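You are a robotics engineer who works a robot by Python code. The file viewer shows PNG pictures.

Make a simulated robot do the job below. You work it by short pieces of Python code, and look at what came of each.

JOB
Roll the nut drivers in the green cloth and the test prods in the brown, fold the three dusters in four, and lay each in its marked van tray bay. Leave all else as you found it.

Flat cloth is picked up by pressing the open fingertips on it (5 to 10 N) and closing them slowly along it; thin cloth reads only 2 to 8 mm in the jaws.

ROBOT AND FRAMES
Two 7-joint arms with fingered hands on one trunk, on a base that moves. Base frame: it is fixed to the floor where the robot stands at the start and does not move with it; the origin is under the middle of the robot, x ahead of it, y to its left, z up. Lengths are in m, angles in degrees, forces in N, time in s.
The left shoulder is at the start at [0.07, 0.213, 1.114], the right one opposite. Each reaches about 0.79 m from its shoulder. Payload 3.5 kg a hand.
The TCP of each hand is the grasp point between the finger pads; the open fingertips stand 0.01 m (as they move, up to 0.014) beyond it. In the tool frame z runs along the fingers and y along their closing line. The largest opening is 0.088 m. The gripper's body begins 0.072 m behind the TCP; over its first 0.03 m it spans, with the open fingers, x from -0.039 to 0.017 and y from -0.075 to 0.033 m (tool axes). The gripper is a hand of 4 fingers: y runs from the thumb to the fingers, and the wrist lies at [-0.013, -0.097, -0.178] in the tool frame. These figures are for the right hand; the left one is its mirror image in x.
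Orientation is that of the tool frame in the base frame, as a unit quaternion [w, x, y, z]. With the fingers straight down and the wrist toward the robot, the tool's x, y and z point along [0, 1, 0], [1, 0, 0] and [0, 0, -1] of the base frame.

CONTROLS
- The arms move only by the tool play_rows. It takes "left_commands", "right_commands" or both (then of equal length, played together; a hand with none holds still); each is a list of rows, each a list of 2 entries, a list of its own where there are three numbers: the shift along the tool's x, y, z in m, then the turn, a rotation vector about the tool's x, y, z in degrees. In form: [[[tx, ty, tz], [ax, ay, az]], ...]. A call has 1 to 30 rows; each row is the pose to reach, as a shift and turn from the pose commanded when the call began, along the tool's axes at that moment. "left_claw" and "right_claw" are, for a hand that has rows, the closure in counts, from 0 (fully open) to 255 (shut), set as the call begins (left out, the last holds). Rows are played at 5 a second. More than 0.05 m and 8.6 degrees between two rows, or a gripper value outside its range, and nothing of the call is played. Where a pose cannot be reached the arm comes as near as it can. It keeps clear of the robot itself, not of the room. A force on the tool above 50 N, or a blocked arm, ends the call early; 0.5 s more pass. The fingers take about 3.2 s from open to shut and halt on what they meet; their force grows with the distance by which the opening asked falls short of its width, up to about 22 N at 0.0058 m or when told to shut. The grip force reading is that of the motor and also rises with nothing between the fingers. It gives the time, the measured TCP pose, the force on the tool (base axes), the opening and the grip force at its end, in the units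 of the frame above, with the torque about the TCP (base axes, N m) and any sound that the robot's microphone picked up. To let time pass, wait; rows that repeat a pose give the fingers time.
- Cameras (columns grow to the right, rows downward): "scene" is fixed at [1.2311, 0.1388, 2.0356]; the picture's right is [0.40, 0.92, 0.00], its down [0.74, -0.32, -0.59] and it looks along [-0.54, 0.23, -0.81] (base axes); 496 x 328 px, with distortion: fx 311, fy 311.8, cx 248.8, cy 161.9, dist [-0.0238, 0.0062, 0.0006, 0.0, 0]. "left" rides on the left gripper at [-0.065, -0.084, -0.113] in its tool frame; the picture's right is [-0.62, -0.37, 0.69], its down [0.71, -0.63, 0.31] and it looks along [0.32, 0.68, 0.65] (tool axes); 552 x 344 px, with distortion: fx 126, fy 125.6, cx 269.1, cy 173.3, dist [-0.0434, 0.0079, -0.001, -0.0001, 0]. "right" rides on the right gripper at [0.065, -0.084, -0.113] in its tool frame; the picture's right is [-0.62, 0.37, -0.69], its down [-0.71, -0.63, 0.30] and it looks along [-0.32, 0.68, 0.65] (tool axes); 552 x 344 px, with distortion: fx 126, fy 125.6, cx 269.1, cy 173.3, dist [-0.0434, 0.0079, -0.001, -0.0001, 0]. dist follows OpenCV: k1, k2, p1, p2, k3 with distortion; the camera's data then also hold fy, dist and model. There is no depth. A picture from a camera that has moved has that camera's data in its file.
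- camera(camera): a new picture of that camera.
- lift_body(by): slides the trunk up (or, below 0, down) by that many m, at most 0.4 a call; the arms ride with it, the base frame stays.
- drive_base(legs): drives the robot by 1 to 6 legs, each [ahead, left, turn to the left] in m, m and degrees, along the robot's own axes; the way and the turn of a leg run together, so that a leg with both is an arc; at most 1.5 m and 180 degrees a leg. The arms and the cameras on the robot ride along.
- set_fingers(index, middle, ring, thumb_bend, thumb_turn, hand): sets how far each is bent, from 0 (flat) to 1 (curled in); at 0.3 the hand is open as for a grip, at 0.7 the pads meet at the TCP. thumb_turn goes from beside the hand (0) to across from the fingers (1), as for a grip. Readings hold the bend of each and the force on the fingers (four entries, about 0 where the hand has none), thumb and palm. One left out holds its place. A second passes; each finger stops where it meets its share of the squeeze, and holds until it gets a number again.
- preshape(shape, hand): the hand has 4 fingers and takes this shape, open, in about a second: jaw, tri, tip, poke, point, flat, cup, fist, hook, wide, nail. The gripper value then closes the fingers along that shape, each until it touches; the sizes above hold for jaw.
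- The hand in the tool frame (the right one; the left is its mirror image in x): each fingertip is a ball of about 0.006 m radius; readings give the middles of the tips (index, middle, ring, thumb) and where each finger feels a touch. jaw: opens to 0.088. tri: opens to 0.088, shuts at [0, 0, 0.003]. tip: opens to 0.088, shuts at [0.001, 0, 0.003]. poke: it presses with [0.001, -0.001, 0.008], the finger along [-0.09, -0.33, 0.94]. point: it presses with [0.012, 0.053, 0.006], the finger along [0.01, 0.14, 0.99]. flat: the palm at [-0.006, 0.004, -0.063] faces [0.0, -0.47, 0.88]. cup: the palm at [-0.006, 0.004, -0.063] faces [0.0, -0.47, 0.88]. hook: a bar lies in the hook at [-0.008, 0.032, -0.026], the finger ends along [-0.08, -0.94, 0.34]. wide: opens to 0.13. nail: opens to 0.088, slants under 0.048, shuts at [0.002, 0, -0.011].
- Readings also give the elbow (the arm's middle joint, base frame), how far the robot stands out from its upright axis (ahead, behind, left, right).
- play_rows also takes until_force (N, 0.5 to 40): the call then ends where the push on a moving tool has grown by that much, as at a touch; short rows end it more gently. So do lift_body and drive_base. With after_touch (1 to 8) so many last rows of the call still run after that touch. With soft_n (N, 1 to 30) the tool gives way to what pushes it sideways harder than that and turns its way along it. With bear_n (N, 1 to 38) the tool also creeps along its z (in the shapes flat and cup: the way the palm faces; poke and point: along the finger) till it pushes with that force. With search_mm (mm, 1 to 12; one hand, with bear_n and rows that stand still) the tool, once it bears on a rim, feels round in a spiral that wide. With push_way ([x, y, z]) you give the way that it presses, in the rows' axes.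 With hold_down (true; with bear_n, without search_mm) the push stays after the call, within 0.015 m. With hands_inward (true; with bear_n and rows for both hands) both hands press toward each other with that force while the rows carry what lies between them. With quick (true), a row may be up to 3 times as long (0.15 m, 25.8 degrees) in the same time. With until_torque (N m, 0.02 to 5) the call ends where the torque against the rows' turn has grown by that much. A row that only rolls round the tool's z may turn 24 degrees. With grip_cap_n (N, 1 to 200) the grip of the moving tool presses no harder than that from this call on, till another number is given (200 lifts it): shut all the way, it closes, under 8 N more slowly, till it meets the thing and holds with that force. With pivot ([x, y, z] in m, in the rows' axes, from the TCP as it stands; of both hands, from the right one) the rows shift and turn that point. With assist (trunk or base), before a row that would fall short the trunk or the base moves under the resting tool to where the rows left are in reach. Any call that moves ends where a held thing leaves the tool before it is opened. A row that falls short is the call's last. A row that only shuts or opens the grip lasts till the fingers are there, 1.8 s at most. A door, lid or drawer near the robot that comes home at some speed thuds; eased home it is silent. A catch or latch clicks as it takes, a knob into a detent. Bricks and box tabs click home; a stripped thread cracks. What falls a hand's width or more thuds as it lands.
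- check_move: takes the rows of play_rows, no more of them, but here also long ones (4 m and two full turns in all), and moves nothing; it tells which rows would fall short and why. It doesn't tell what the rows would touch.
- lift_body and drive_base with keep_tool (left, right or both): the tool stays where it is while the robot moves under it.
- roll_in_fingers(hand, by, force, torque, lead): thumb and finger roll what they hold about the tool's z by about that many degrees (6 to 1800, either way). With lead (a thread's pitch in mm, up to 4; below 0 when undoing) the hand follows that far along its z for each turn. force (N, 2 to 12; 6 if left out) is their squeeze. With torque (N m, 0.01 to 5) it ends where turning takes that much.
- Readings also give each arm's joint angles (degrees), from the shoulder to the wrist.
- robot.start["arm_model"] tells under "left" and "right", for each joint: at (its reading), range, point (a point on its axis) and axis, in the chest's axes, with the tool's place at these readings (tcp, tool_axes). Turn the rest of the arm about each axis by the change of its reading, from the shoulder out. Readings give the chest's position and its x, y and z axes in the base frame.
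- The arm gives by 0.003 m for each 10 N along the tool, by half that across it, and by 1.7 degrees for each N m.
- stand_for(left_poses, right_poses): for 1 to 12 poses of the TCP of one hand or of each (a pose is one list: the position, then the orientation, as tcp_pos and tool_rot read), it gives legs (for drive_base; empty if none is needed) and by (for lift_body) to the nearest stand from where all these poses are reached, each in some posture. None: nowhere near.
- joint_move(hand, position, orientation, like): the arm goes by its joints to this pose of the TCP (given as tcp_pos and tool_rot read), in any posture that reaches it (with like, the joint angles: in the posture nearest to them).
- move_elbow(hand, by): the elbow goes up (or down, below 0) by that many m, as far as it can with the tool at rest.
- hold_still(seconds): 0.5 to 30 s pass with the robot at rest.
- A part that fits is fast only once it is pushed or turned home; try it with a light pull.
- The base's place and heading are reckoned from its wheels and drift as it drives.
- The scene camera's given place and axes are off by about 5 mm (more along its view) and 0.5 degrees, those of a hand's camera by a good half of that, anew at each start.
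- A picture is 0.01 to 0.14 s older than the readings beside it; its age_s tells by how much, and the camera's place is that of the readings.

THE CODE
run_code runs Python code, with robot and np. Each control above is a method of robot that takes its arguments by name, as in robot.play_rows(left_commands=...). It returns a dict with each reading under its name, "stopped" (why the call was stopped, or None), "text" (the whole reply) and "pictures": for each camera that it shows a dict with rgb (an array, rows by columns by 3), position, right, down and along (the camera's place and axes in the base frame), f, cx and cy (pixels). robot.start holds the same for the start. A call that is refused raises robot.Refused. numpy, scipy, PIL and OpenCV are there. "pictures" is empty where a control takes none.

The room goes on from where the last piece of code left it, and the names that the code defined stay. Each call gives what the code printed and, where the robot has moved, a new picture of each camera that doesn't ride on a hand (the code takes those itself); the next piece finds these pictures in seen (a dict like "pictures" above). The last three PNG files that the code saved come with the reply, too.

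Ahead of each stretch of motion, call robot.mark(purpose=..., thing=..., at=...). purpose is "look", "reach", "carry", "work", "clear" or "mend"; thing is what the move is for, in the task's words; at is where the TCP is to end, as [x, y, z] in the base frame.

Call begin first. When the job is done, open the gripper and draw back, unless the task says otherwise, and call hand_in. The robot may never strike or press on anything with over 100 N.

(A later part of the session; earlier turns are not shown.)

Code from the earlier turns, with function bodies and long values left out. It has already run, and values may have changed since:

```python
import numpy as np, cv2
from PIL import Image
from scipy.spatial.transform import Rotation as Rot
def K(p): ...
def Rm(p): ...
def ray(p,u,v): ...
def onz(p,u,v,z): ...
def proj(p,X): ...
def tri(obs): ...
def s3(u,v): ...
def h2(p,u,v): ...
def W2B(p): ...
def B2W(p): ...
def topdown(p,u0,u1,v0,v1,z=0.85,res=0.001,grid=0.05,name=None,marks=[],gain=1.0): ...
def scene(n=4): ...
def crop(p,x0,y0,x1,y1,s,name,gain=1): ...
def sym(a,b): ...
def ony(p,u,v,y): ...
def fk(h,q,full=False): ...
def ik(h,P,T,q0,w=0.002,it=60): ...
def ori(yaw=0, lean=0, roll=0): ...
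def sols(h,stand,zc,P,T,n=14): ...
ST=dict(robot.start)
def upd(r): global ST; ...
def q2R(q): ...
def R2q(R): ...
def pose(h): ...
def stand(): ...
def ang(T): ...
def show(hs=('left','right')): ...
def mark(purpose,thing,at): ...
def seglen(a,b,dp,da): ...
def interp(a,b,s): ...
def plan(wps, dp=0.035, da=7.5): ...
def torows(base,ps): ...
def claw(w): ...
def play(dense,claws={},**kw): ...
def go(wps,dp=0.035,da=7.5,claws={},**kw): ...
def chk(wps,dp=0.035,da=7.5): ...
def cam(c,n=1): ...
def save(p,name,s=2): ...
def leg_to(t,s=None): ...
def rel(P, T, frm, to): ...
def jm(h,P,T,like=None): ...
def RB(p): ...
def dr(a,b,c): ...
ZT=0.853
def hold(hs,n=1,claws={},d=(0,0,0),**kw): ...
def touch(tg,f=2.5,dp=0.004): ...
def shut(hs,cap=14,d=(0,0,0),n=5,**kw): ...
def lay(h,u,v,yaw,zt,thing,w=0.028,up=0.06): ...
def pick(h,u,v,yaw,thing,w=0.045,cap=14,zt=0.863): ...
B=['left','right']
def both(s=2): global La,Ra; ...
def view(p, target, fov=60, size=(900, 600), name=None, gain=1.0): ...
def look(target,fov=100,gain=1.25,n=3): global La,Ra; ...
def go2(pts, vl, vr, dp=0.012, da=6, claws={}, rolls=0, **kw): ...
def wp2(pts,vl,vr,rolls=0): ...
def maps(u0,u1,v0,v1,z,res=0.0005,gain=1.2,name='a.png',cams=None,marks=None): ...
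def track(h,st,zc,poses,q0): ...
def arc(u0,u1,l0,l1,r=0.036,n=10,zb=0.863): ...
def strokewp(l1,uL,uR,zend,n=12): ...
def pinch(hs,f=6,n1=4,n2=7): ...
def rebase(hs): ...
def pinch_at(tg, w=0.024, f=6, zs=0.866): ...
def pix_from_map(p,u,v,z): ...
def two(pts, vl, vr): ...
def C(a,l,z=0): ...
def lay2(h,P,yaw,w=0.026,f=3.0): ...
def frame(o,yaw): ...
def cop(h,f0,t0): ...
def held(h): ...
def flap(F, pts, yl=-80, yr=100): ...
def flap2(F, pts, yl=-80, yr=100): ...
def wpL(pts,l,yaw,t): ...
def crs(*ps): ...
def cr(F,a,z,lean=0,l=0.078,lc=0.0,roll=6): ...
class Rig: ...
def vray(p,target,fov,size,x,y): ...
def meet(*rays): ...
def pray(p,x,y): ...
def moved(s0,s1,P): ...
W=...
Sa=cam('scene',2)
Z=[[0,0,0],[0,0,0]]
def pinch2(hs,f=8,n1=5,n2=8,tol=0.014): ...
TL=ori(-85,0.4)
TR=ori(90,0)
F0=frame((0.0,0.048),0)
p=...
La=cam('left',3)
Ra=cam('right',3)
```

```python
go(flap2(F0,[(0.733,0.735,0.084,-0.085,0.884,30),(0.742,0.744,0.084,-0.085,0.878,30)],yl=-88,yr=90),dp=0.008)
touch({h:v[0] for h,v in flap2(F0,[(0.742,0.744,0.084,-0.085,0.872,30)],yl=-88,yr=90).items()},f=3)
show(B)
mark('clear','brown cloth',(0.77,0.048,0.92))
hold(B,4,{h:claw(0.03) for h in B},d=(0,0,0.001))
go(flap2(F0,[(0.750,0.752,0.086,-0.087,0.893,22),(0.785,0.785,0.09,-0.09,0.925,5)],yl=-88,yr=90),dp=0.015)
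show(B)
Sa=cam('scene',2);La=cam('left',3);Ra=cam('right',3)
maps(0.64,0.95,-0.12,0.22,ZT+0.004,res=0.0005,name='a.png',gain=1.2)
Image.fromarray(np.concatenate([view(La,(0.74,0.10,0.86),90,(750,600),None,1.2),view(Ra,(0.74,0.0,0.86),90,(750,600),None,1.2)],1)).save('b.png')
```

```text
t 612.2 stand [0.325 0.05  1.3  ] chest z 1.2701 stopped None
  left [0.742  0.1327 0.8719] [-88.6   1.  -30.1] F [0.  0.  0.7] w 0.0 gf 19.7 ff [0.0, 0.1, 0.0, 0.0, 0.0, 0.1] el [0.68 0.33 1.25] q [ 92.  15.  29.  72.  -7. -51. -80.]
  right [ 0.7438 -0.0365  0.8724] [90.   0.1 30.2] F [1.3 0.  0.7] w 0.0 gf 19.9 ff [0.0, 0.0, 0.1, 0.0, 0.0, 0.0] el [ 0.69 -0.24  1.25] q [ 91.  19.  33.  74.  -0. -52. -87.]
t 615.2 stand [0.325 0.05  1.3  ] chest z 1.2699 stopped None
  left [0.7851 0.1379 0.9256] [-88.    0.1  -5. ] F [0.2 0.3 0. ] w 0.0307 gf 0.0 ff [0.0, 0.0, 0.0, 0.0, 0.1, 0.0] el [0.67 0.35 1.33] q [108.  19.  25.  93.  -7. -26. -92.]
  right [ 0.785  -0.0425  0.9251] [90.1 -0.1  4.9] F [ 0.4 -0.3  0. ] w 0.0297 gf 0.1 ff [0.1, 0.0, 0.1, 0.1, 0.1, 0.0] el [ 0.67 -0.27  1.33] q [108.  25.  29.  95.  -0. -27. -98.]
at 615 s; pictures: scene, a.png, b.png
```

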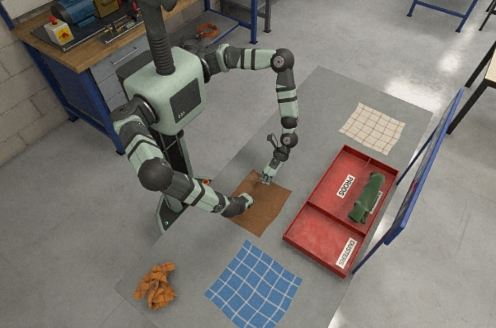

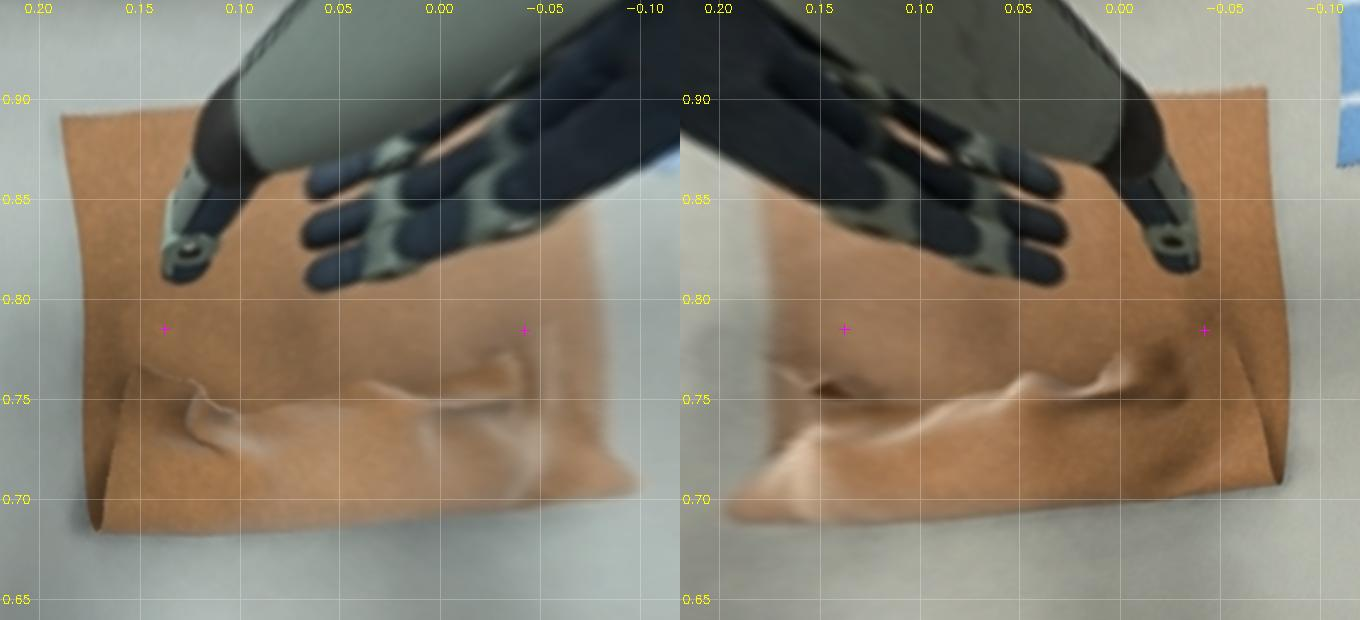

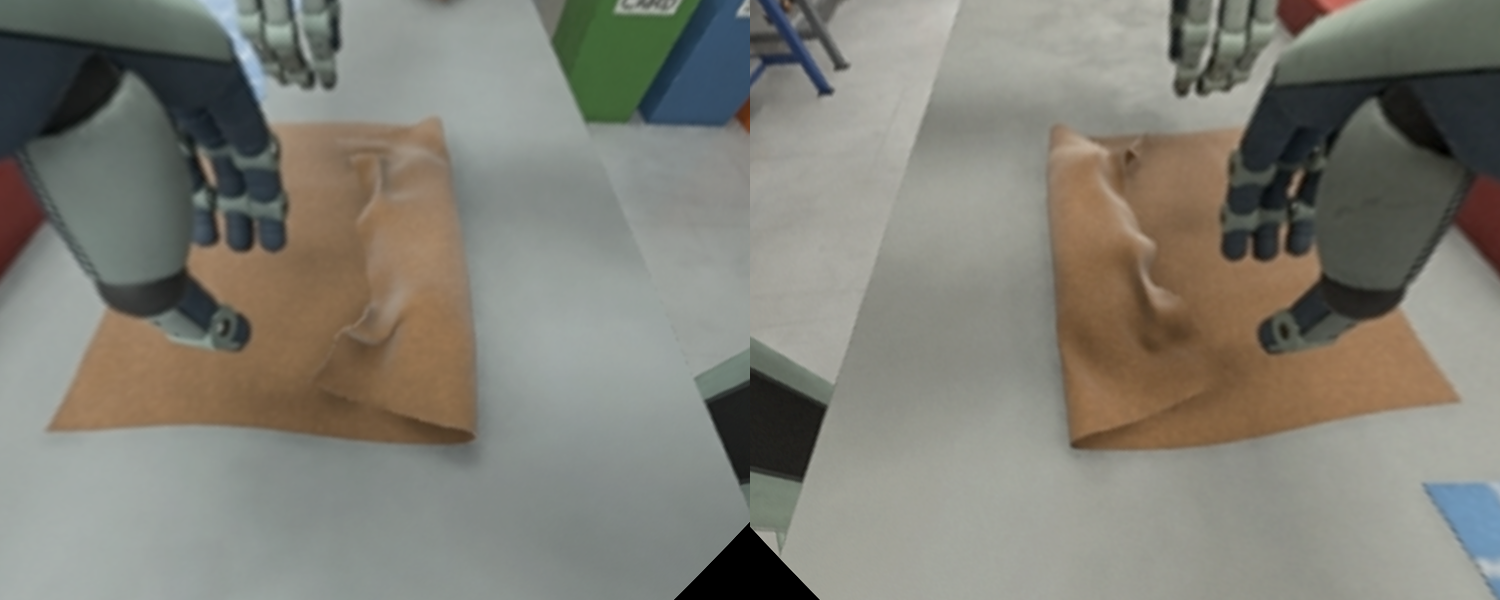

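```python
TL=ori(-87,0.3);TR=ori(92,-0.3)
W={'left':[((0.86,0.145,0.905),TL),((0.877,0.147,0.882),TL),((0.877,0.147,0.8655),TL)],'right':[((0.868,-0.035,0.905),TR),((0.886,-0.033,0.882),TR),((0.886,-0.033,0.8665),TR)]}
print(chk(W)[:200])
mark('reach','brown cloth',(0.881,0.057,0.866))
go(W,dp=[0.03,0.02,0.01])
g=pinch2(B)
show(B)
```

```text
every row is in reach
left fingertips at the last pose, as now bent (base frame): [[0.68, 0.561, 0.863], [0.692, 0.569, 0.863], [0.704, 0.577, 0.866], [0.66, 0.599, 0.863]]
right fingertips at the las
cop {'left': (array([ -1. ,  -1.3, -10.3]), array([ 0.0031, -0.0056])), 'right': (array([ 0.7, -0.2, -5.9]), array([-0.001 ,  0.0064]))}
gap {'left': 0.01, 'right': 0.0082}
t 623.3 stand [0.325 0.05  1.3  ] chest z 1.2699 stopped None
  left [0.8773 0.1459 0.8614] [-87.    0.    0.4] F [ 0.6 -2.3  6.2] w 0.0 gf 20.3 ff [0.0, 0.0, 0.0, 0.0, 0.0, 0.0] el [0.68 0.32 1.24] q [ 90.  12.  27.  58. -12. -37. -93.]
  right [ 0.8848 -0.0299  0.8626] [92.2 -0.7  0. ] F [-1.9  1.6  9.2] w 0.0007 gf 19.8 ff [0.3, 0.1, 0.0, 0.0, 0.0, 0.0] el [ 0.69 -0.21  1.23] q [ 87.  13.  32.  54.  -7. -42. -99.]
at 623 s; pictures: scene
```

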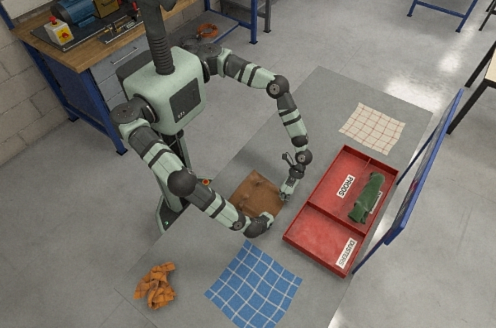

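```python
H=frame((0.713,0.047),5)
pts=[(0.165,0.158,0.080,-0.088,0.885,-2)]
for th,R,t in [(30,0.147,-4),(55,0.146,-7),(80,0.146,-10),(105,0.148,-13),(128,0.152,-15)]:
    a=0.012+R*np.cos(np.radians(th)); z=0.863+R*np.sin(np.radians(th))
    k=np.cos(np.radians(th))
    pts.append((a+0.003*k,a-0.003*k,0.082,-0.086,z+(0 if th>60 else 0),t))
pts+=[(-0.108,-0.106,0.083,-0.085,0.935,-16),(-0.122,-0.119,0.083,-0.085,0.895,-16)]
W=flap2(H,pts,yl=-85,yr=93)
Wd=flap2(H,[(-0.121,-0.118,0.083,-0.085,0.868,-16)],yl=-85,yr=93)
print(chk({h:W[h]+Wd[h] for h in B},dp=0.02)[:400])
```

```text
left hand would fall short: row 21, 22, 23, 24 (row 21: joint 4 at its end (1 is at the shoulder); short by 0.016 m and 1.0 degrees; another posture of the arm reaches the last pose; with assist the robot looks for a place from which the rows are in reach)
left fingertips at the last pose, as now bent (base frame): [[0.441, 0.395, 0.86], [0.45, 0.405, 0.864], [0.458, 0.416, 0.871], [0.438, 0.406,
at 626 s; pictures: scene
```

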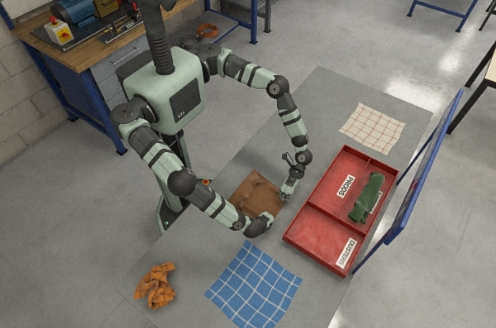

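```python
pts=[(0.165,0.158,0.080,-0.088,0.885,-2),(0.135,0.13,0.082,-0.086,0.93,-4),(0.085,0.082,0.082,-0.086,0.962,-6),(0.02,0.02,0.082,-0.086,0.972,-7),(-0.045,-0.045,0.083,-0.085,0.96,-7),(-0.095,-0.093,0.083,-0.085,0.93,-6),(-0.120,-0.117,0.083,-0.085,0.895,-6)]
W=flap2(H,pts,yl=-85,yr=93)
Wd=flap2(H,[(-0.121,-0.118,0.083,-0.085,0.868,-6)],yl=-85,yr=93)
t=chk({h:W[h]+Wd[h] for h in B},dp=0.02); print(t[:300])
if t.startswith('every'):
    mark('work','brown cloth',H(-0.12,0,0.868))
    go(W,dp=[0.012,0.022,0.025,0.025,0.025,0.018,0.012])
    show(B); print(held('left'),held('right'))
    Sa=cam('scene',2);La=cam('left',3);Ra=cam('right',3)
    topdown(Sa,0.52,0.82,-0.14,0.22,z=ZT+0.008,res=0.0005,name='a.png')
    Image.fromarray(np.concatenate([view(La,(0.67,0.12,0.86),90,(750,600),None,1.2),view(Ra,(0.67,-0.02,0.86),90,(750,600),None,1.2)],1)).save('b.png')
```

```text
every row is in reach
left fingertips at the last pose, as now bent (base frame): [[0.44, 0.395, 0.861], [0.45, 0.405, 0.862], [0.458, 0.417, 0.867], [0.438, 0.406, 0.863]]
right fingertips at the last pose, as now bent (base frame): [[0.534, 0.279, 0.859], [0.543, 0.287, 0.862], [0.558, 0.288, 0.86
t 631.4 stand [0.325 0.05  1.3  ] chest z 1.2697 stopped None
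  left [0.5863 0.1199 0.8917] [-84.8   0.5   5.6] F [ 0.1 -0.1  0.2] w 0.0 gf 19.8 ff [0.1, 0.1, 0.0, 0.1, 0.1, 0.0] el [0.66 0.37 1.3 ] q [ 102.   23.   19.  137.  -16.   30. -114.]
  right [ 0.6055 -0.0493  0.8899] [92.8  0.2 -6.2] F [-0.  -0.2  0.1] w 0.0007 gf 20.0 ff [0.0, 0.0, 0.1, 0.1, 0.1, 0.1] el [ 0.65 -0.31  1.31] q [ 104.   34.   18.  134.  -10.   17. -124.]
0.0109 0.0082
at 632 s; pictures: scene, a.png, b.png
```

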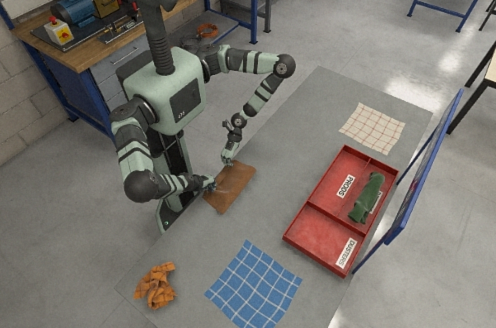

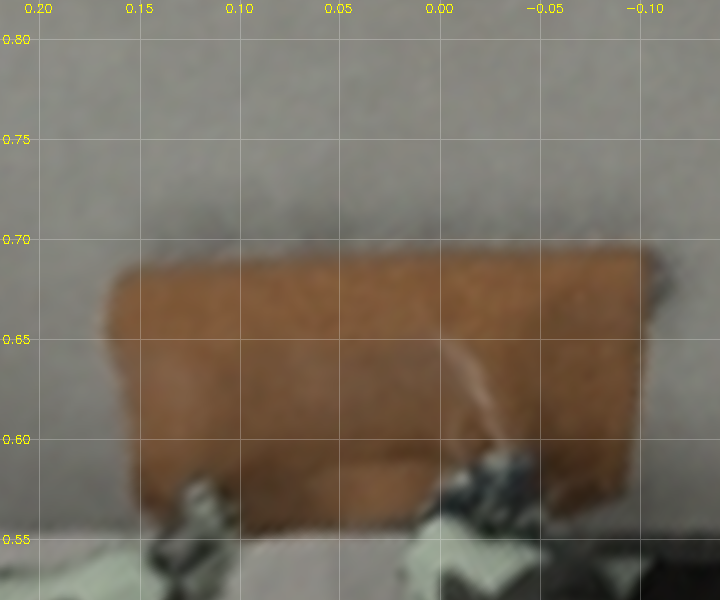

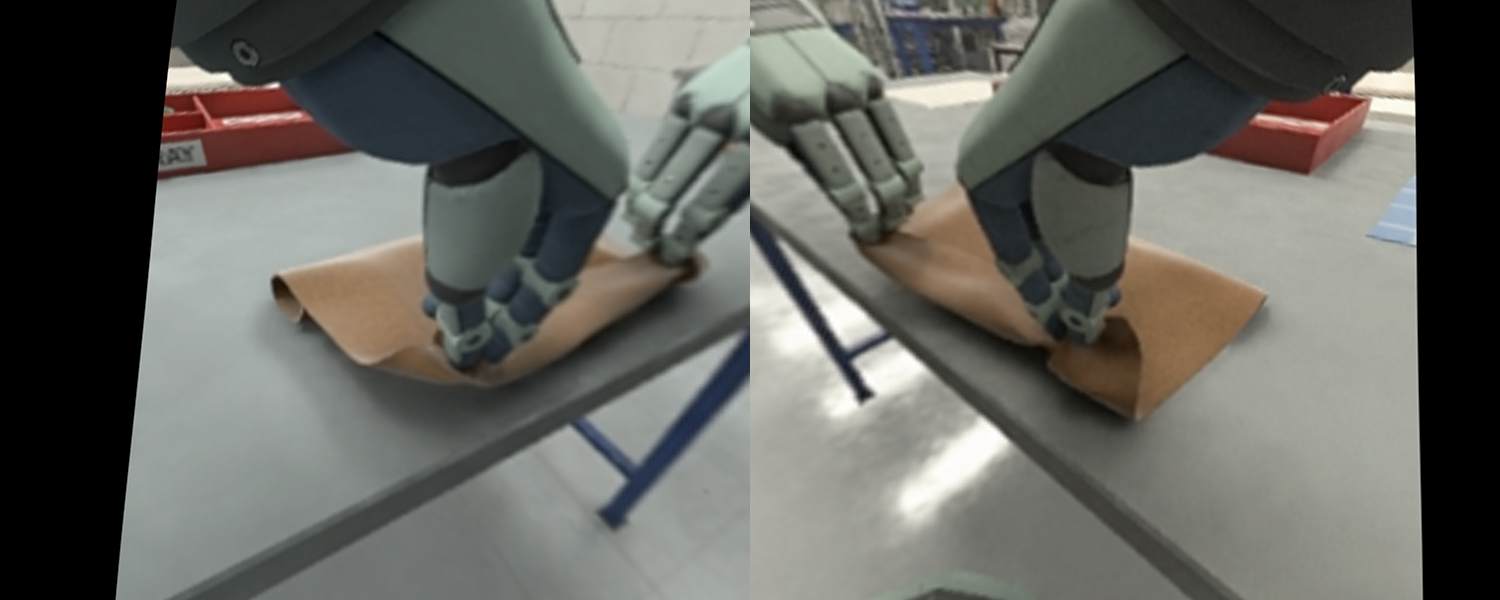

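```python
go(flap2(H,[(-0.116,-0.113,0.083,-0.085,0.872,-6)],yl=-85,yr=93),dp=0.01)
mark('clear','brown cloth',H(-0.11,0,0.92))
hold(B,4,{h:claw(0.03) for h in B})
K=frame((0.694,0.05),3)
W={'left':[(H(-0.12,0.085,0.905),ori(-80)),((0.635,0.15,0.93),ori(-42))]+[cr(K,0,0.915,lc=-0.012)['left']],
   'right':[(H(-0.117,-0.087,0.905),ori(88)),((0.645,-0.06,0.93),ori(48))]+[cr(K,0,0.915,lc=-0.012)['right']]}
print(chk(W,dp=0.025)[:200])
go({h:W[h][:1] for h in B},dp=0.018)
mark('reach','brown roll',K(0,0,0.915))
go({h:W[h][1:] for h in B},dp=0.025,da=8,claws={h:claw(0.066) for h in B})
show(B)
Sa=cam('scene',3);La=cam('left',3);Ra=cam('right',3)
Image.fromarray(np.concatenate([view(La,K(-0.02,0.04,0.86),100,(750,600),None,1.2),view(Ra,K(-0.02,-0.06,0.86),100,(750,600),None,1.2)],1)).save('b.png')
maps(0.54,0.80,-0.13,0.23,ZT+0.010,res=0.0005,name='a.png',gain=1.2)
crop(Sa,195,140,275,220,10,'c.png',1.3)
```

```text
every row is in reach
left fingertips at the last pose, as now bent (base frame): [[0.55, 0.465, 0.911], [0.543, 0.477, 0.91], [0.534, 0.488, 0.911], [0.511, 0.445, 0.912]]
right fingertips at the las
t 638.7 stand [0.325 0.05  1.3  ] chest z 1.2697 stopped None
  left [0.6905 0.1164 0.9144] [ 3.2  0.1 -5.9] F [0.  0.2 0.2] w 0.0653 gf 0.1 ff [0.0, 0.1, 0.0, 0.0, 0.0, 0.1] el [0.67 0.19 1.34] q [110. -12.  36. 131.  56.  47.  51.]
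  right [ 0.6984 -0.0397  0.9165] [2.9 0.  6.2] F [ 0.1 -0.5  0. ] w 0.0634 gf 0.1 ff [0.0, 0.1, 0.0, 0.0, 0.1, 0.0] el [ 0.69 -0.16  1.34] q [109.   5.  34. 134.  46.  55.  27.]
at 639 s; pictures: scene, b.png, a.png, c.png
```

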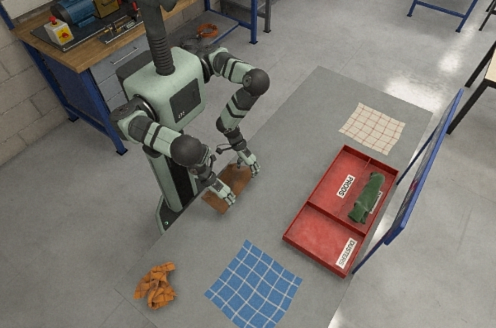

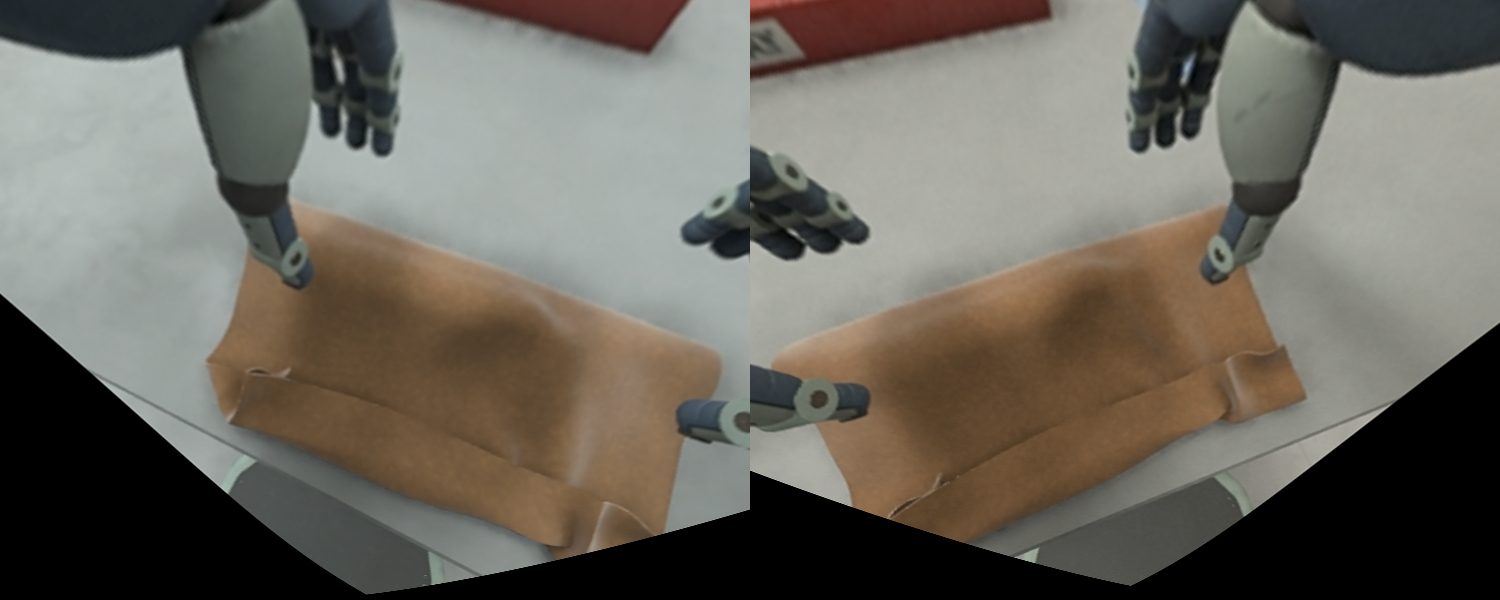

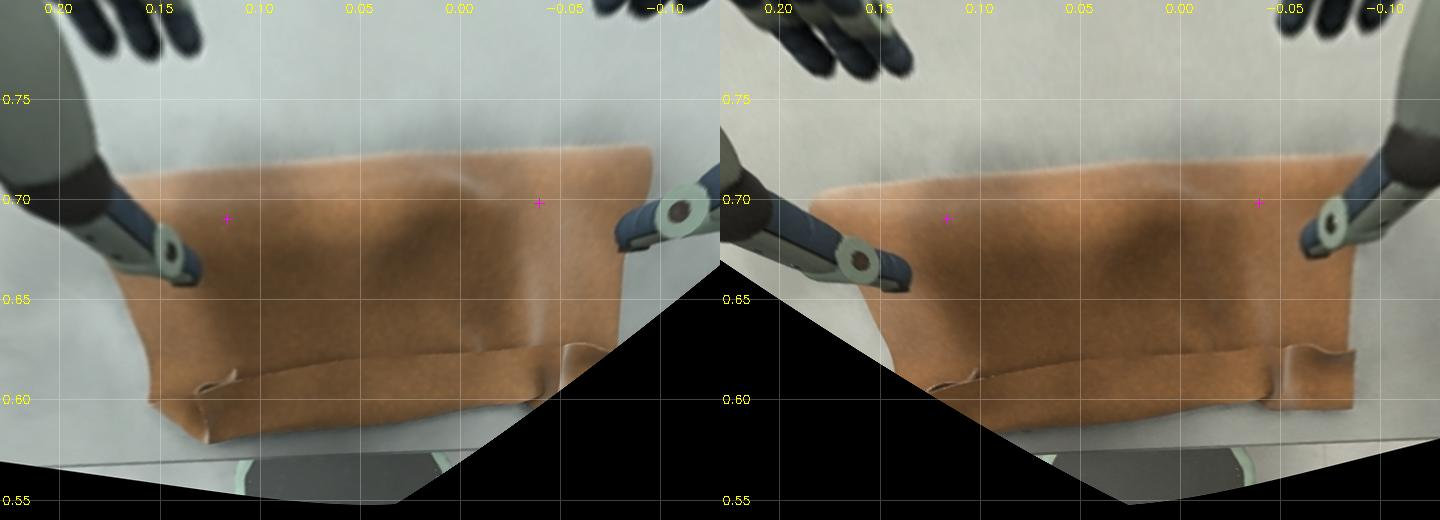

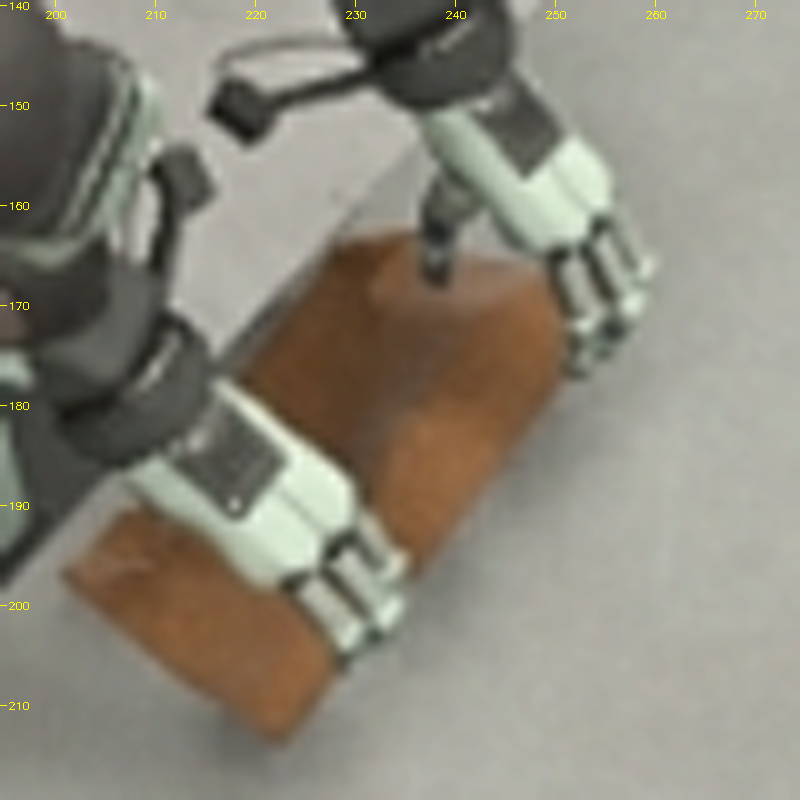

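```python
TL=ori(3.5,0,-3)
mark('reach','brown roll',(0.692,0.064,0.862))
go({'left':[((0.691,0.068,0.895),TL),((0.691,0.064,0.873),TL)],'right':[((0.72,-0.115,0.925),ori(25,0,4)),((0.735,-0.14,0.93),ori(45,0,2))]},dp=[0.025,0.012],da=8)
touch({'left':((0.691,0.064,0.8618),TL)},f=3); show(['left'])
r=hold(['left'],8,{'left':255},grip_cap_n=9)
show(['left']); print(ST['left_fingertips'],r.get('left_touch'))
La=cam('left',2);Ra=cam('right',2)
Image.fromarray(np.concatenate([view(La,(0.69,0.05,0.86),110,(750,600),None,1.2),view(Ra,(0.69,0.03,0.86),80,(750,600),None,1.2)],1)).save('b.png')
```

```text
t 641.7 stand [0.325 0.05  1.3  ] chest z 1.2707 stopped None
  left [0.6914 0.064  0.8617] [ 3.2 -0.2 -2.6] F [-0.2  0.   1. ] w 0.0653 gf 0.0 ff [0.1, 0.7, 0.0, 0.0, 0.1, 0.0] el [0.67 0.17 1.27] q [ 93. -15.  43. 114.  69.  45.  47.]
t 646.3 stand [0.325 0.05  1.3  ] chest z 1.2707 stopped None
  left [0.6914 0.0637 0.8629] [ 3.2 -0.3 -2.6] F [ 0.5 -0.7  3.5] w 0.0096 gf 9.3 ff [0.0, 3.8, 0.1, 0.1, 2.1, 0.0] el [0.67 0.17 1.27] q [ 94. -15.  43. 114.  69.  45.  47.]
[[-0.0054, 0.0078, 0.0024], [0.0097, 0.0029, 0.0055], [0.0233, 0.0002, 0.001], [-0.0021, -0.0228, 0.0026]] [None, [0.0084, 0.0009, 0.0113], None, [-0.0014, -0.0189, -0.0005]]
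at 646 s; pictures: scene, b.png
```

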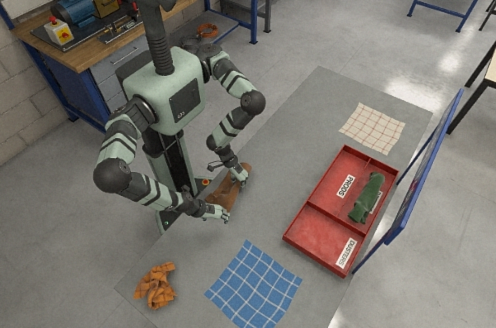

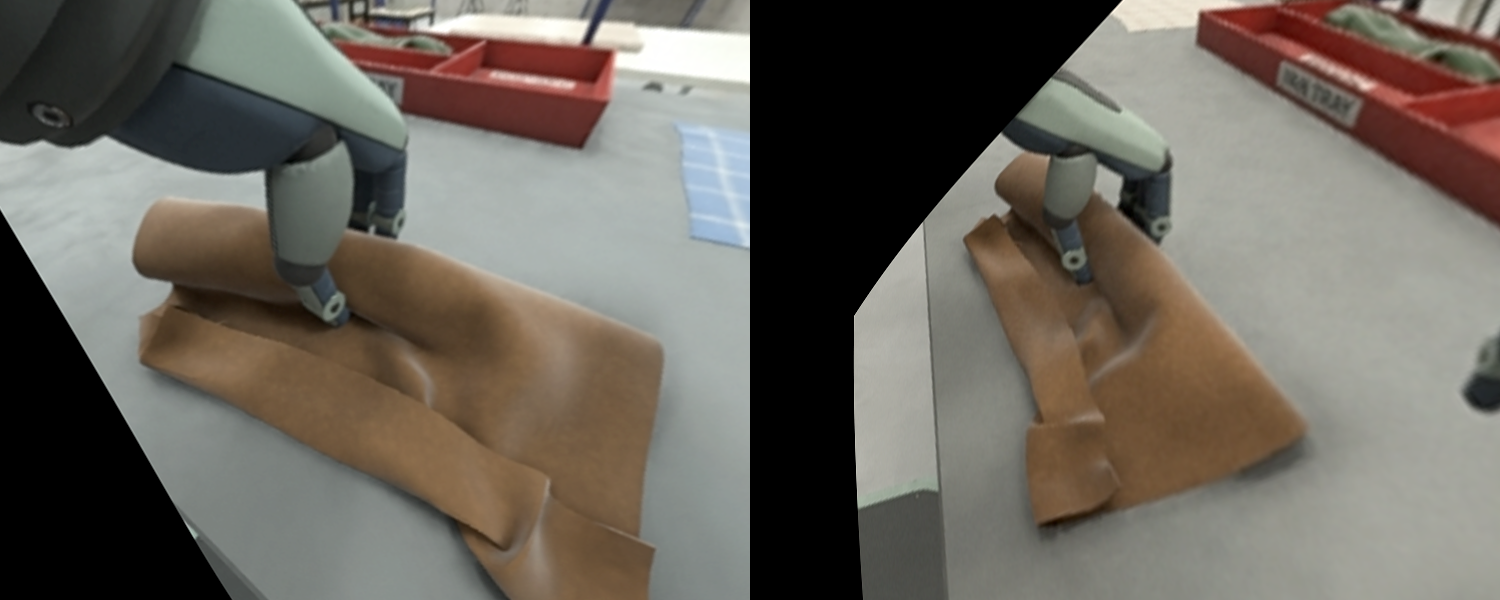

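```python
mark('work','brown roll',(0.70,0.064,0.895))
go({'left':[((0.696,0.064,0.895),TL)]},dp=0.009)
r=hold(['left'],2)
show(['left']); print(ST['left_fingertips'],r.get('left_touch'),r.get('left_mean force'),ST['left_ft_torque'])
Sa=cam('scene',2);La=cam('left',2);Ra=cam('right',2)
Image.fromarray(np.concatenate([view(La,(0.69,0.05,0.88),110,(750,600),None,1.2),view(Ra,(0.69,0.03,0.88),80,(750,600),None,1.2)],1)).save('b.png')
```

```text
t 648.1 stand [0.325 0.05  1.3  ] chest z 1.2706 stopped None
  left [0.696  0.0651 0.8938] [ 3.7 -0.  -3.2] F [ 0.1  0.1 -0.6] w 0.0059 gf 8.7 ff [0.0, 0.0, 0.0, 0.0, 3.5, 0.0] el [0.67 0.18 1.29] q [ 99. -13.  46. 118.  70.  42.  49.]
[[-0.0042, 0.0079, 0.003], [0.0115, 0.0024, 0.0048], [0.024, -0.0003, 0.0014], [-0.0021, -0.022, 0.0036]] [None, None, None, [-0.0014, -0.0179, -0.0008]] [-0.16, 0.3, -0.45] [-0.03, 0.01, 0.0]
at 648 s; pictures: scene, b.png
```

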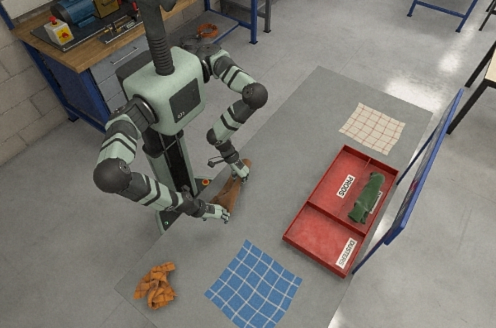

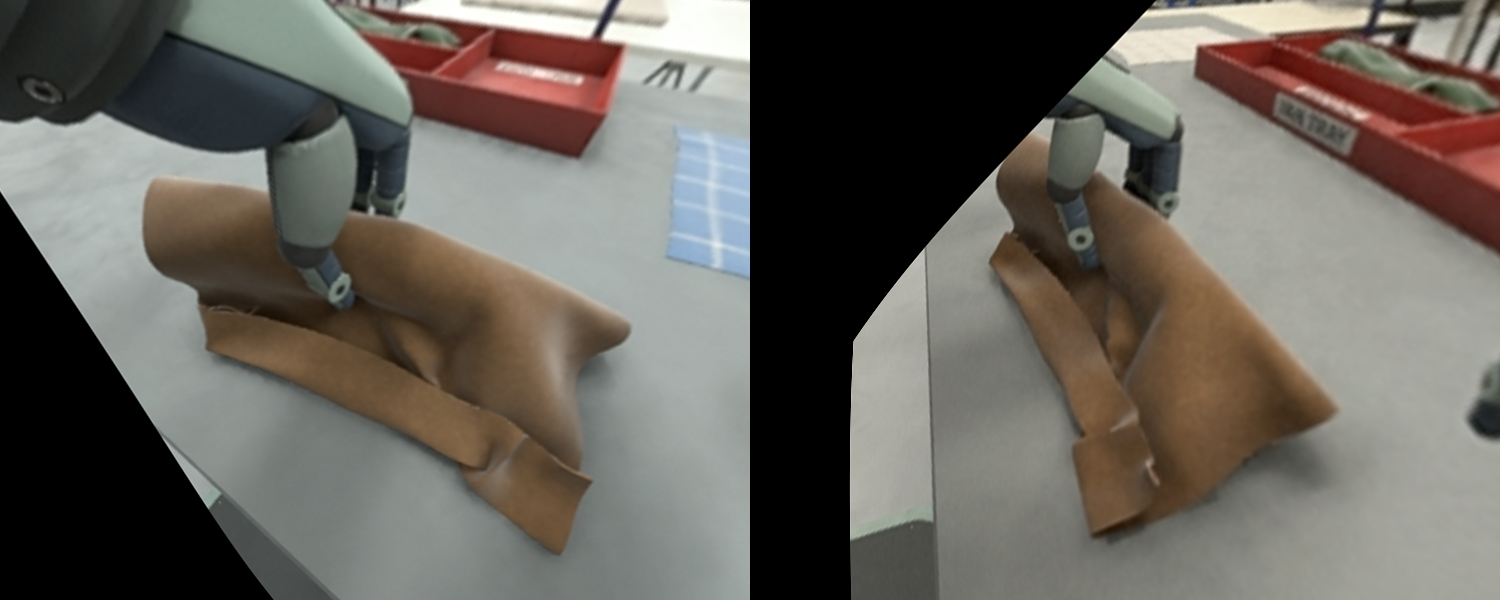

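```python
go({'left':[((0.72,0.064,0.94),ori(2,-4,-9)),((0.78,0.064,0.985),ori(0,-10,-10))],'right':[((0.745,-0.15,0.935),ori(50,0,2)),((0.76,-0.16,0.94),ori(58,0,0))]},dp=0.018,da=4)
show(['left']); print(ST['left_fingertips'])
Sa=cam('scene',2);La=cam('left',2);Ra=cam('right',2)
Image.fromarray(np.concatenate([view(La,(0.78,0.05,0.96),110,(750,600),None,1.2),view(Ra,(0.78,0.03,0.95),80,(750,600),None,1.2)],1)).save('b.png')
crop(Sa,205,140,295,220,10,'c.png',1.3)
```

```text
t 650.3 stand [0.325 0.05  1.3  ] chest z 1.2705 stopped None
  left [0.7802 0.0641 0.9856] [  0.1  -9.9 -10.1] F [-0.2  0.3 -0.6] w 0.0059 gf 9.3 ff [0.1, 0.2, 0.0, 0.0, 3.7, 0.1] el [0.67 0.25 1.37] q [112.   2.  50. 122.  56.  46.  28.]
[[-0.0042, 0.0079, 0.003], [0.0115, 0.0024, 0.0048], [0.024, -0.0003, 0.0014], [-0.0021, -0.022, 0.0036]]
at 651 s; pictures: scene, b.png, c.png
```

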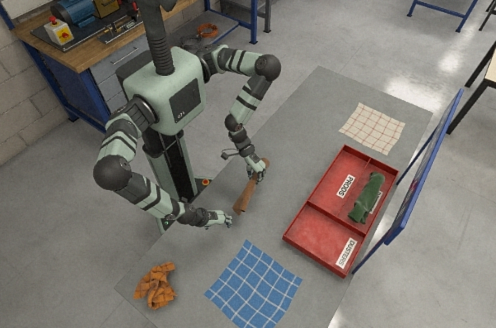

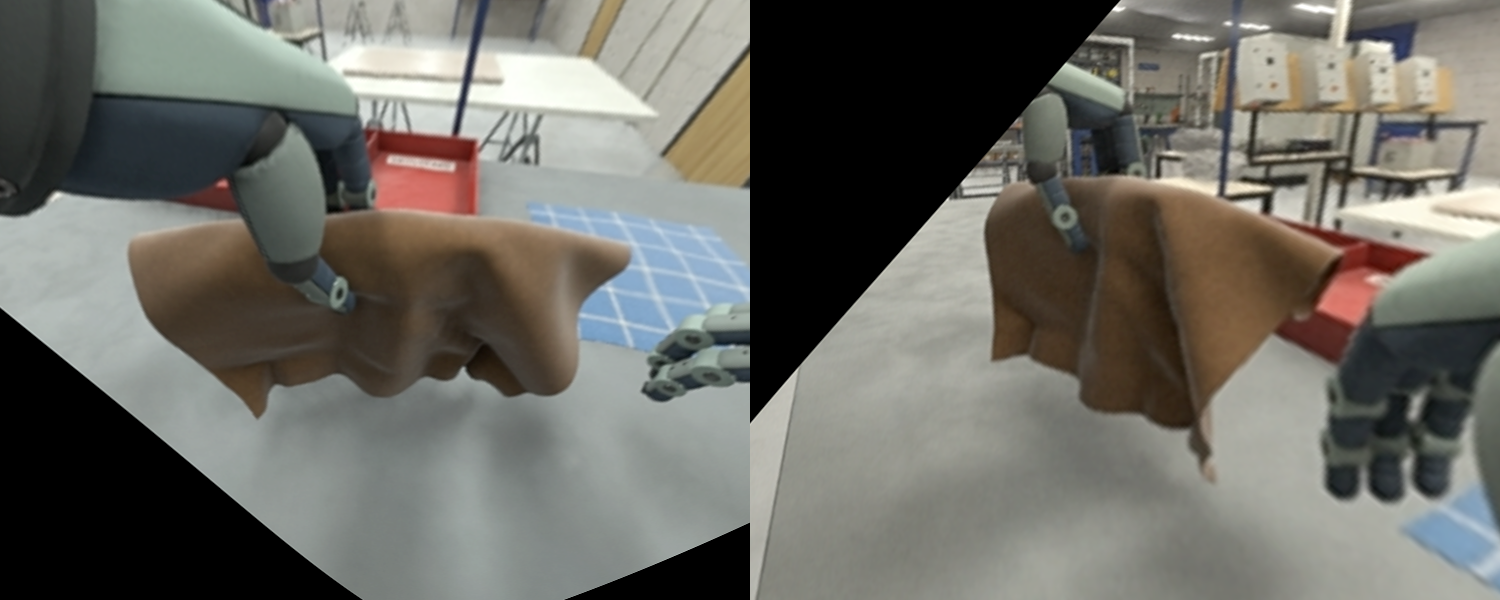

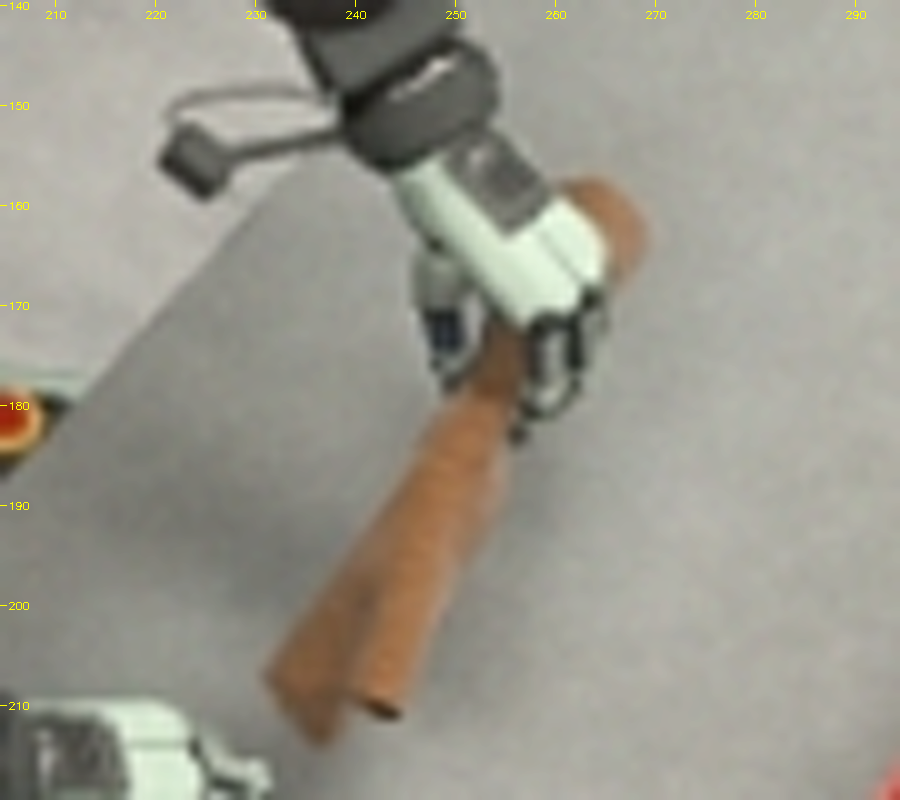

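```python
go({'left':[((0.85,0.064,0.988),ori(1,-15,-11)),((0.858,0.064,0.962),ori(1,-15,-11)),((0.825,0.064,0.932),ori(1,-14,-11)),((0.785,0.064,0.905),ori(1,-10,-10)),((0.745,0.064,0.884),ori(1,-4,-8)),((0.722,0.064,0.874),ori(1,0,-5))]},dp=[0.025,0.013,0.012,0.012,0.012,0.01],da=4)
touch({'left':((0.718,0.064,0.863),ori(1,0,-4))},f=2.0)
show(['left']); print(ST['left_fingertips'])
Sa=cam('scene',2);La=cam('left',2);Ra=cam('right',2)
Image.fromarray(np.concatenate([view(La,(0.73,0.05,0.87),110,(750,600),None,1.2),view(Ra,(0.75,0.03,0.87),80,(750,600),None,1.2)],1)).save('b.png')
crop(Sa,205,150,295,230,10,'c.png',1.3)
```

```text
t 657.2 stand [0.325 0.05  1.3  ] chest z 1.2697 stopped stopped in row 3 (left hand): the force on the tool changed by as much as was asked; the commanded pose now lies on the row's line, as far along as the tool got
  left [0.7185 0.0631 0.8641] [ 1.3  0.1 -3.8] F [-0.1 -0.   0.3] w 0.0059 gf 8.9 ff [0.1, 0.1, 0.1, 0.1, 3.6, 0.0] el [0.69 0.22 1.26] q [ 91.  -4.  48. 111.  63.  48.  29.]
[[-0.0042, 0.0079, 0.003], [0.0115, 0.0024, 0.0048], [0.024, -0.0003, 0.0014], [-0.0028, -0.0215, 0.0033]]
at 657 s; pictures: scene, b.png, c.png
```

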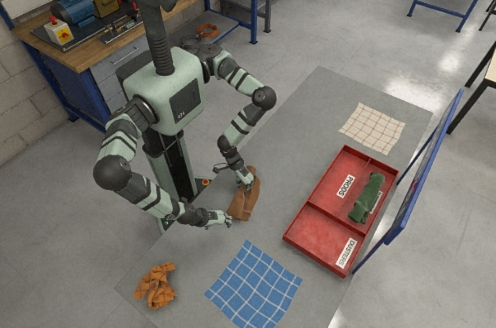

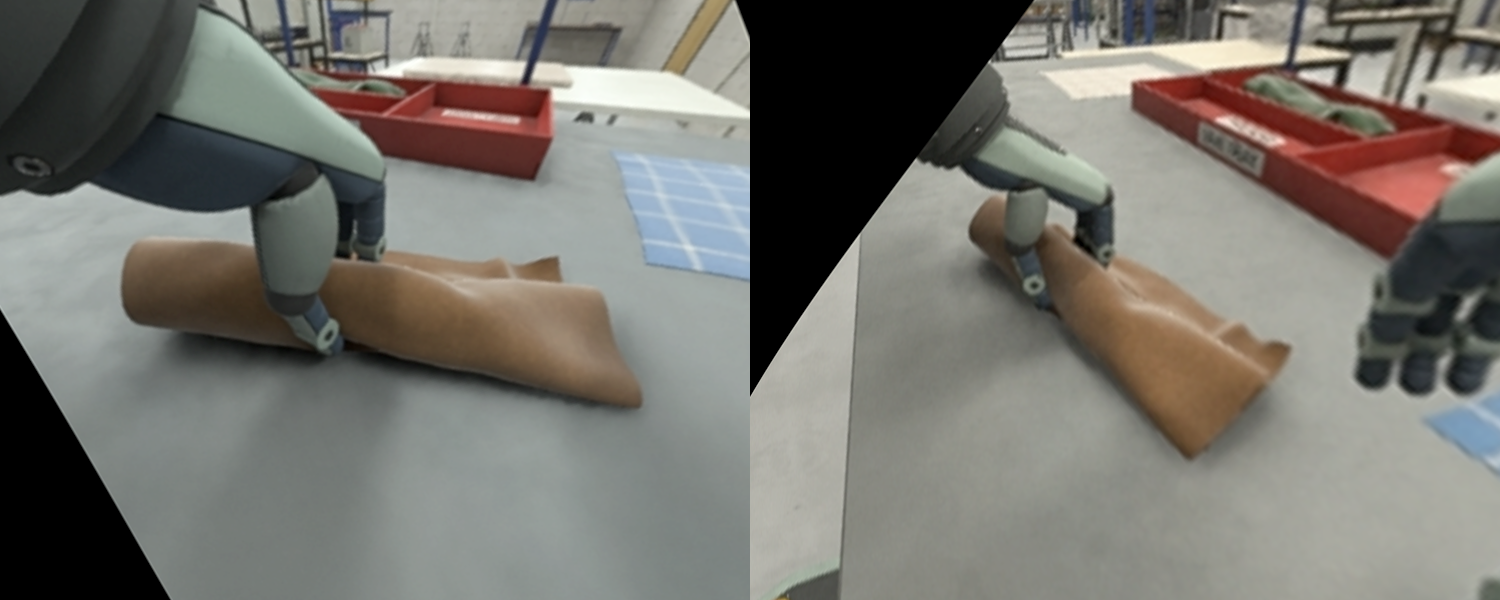

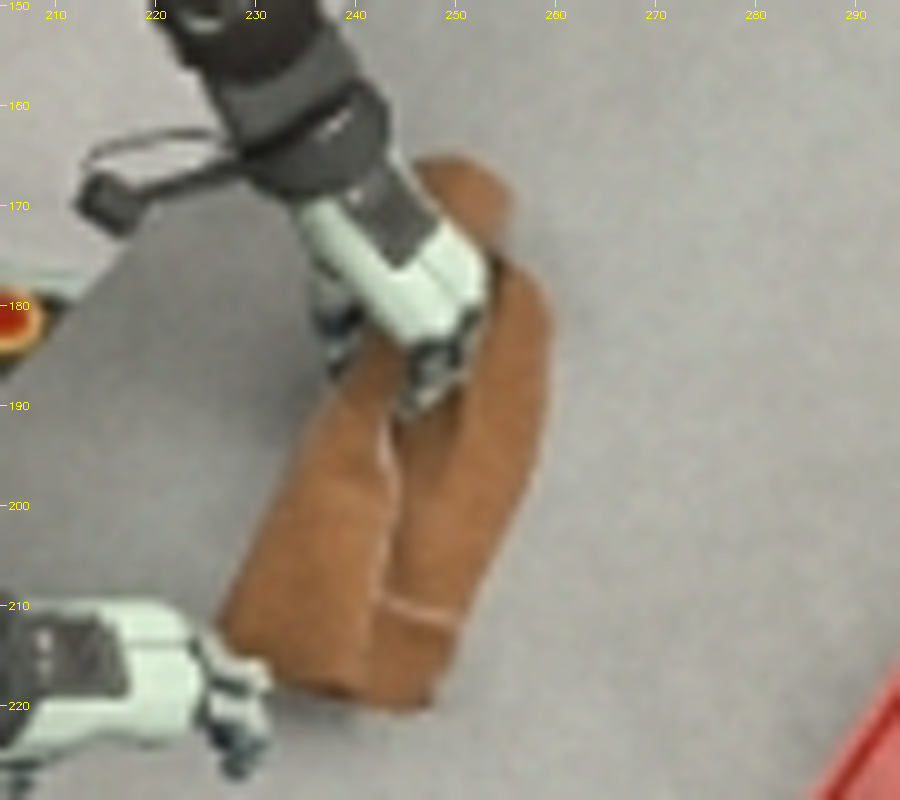

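```python
Sa=cam('scene',5)
topdown(Sa,0.62,0.86,-0.14,0.22,z=ZT+0.005,res=0.0004,name='a.png',gain=1.3)
maps(0.62,0.86,-0.13,0.23,ZT+0.005,res=0.0005,name='b.png',gain=1.2)
```

```text
at 657 s; pictures: a.png, b.png
```

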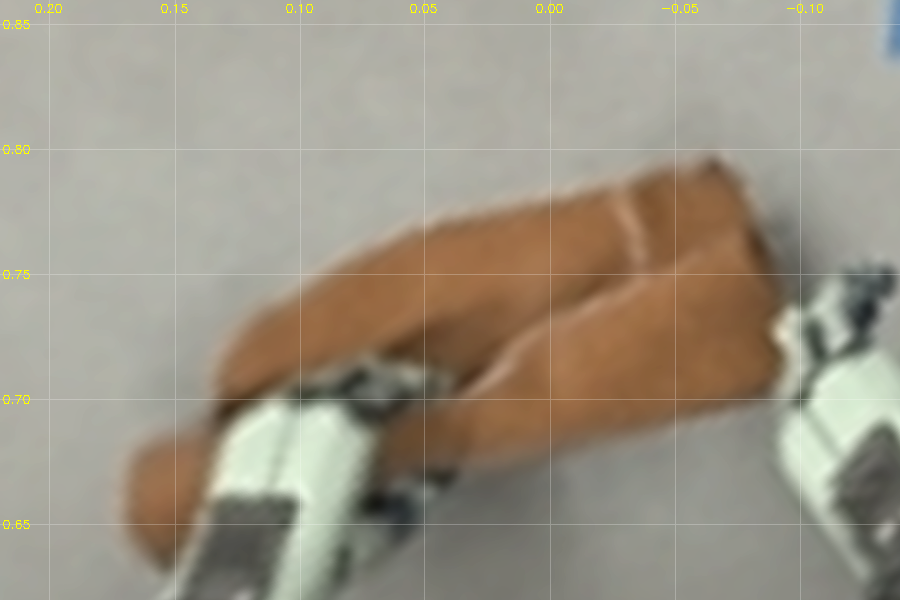

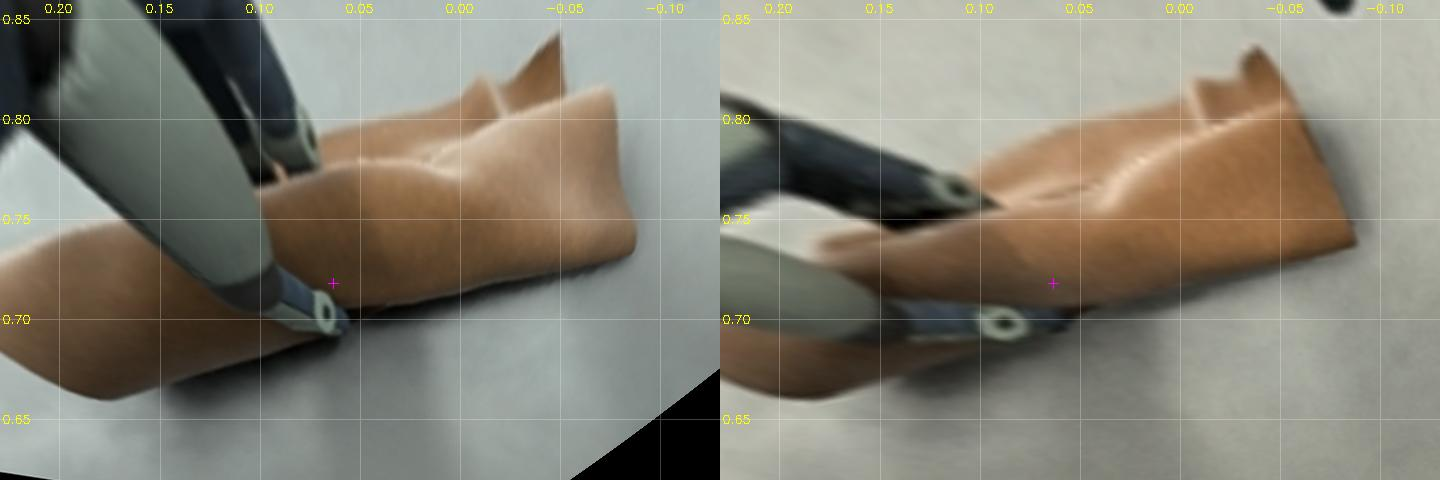

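```python
mark('clear','brown roll',(0.72,0.07,0.92))
hold(['left'],4,{'left':claw(0.05)},d=(-0.004,0,0.001))
M=frame((0.73,0.05),17)
go({'left':[((0.714,0.064,0.895),ori(1,0,-4)),((0.715,0.11,0.925),ori(-35)),(M(0.03,0.085,0.92),ori(-73))],'right':[((0.76,-0.16,0.94),ori(62)),((0.77,-0.11,0.93),ori(85)),(M(0.04,-0.085,0.92),ori(107))]},dp=[0.012,0.025,0.025],da=8)
hold(B,2,{h:claw(0.03) for h in B})
show(B)
Sa=cam('scene',3);La=cam('left',3);Ra=cam('right',3)
Image.fromarray(np.concatenate([view(La,M(0.02,0.05,0.86),90,(750,600),None,1.2),view(Ra,M(0.02,-0.05,0.86),90,(750,600),None,1.2)],1)).save('b.png')
maps(0.62,0.88,-0.13,0.23,ZT+0.005,res=0.0005,name='a.png',gain=1.2)
crop(Sa,205,150,295,230,10,'c.png',1.3)
```

```text
t 663.8 stand [0.325 0.05  1.3  ] chest z 1.2701 stopped None
  left [0.7347 0.1405 0.9198] [-73.2  -0.2  -0.1] F [-0.   0.1  0.4] w 0.03 gf 0.0 ff [0.1, 0.0, 0.0, 0.1, 0.0, 0.0] el [0.65 0.4  1.34] q [110.  29.  28. 115.  -1.   2. -92.]
  right [ 0.7943 -0.0193  0.9204] [107.    0.    0.3] F [ 0.6 -0.1  0.3] w 0.031 gf 0.0 ff [0.0, 0.1, 0.1, 0.0, 0.1, 0.0] el [ 0.69 -0.21  1.33] q [ 108.   12.   19.   87.  -16.  -34. -102.]
at 664 s; pictures: scene, b.png, a.png, c.png
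```

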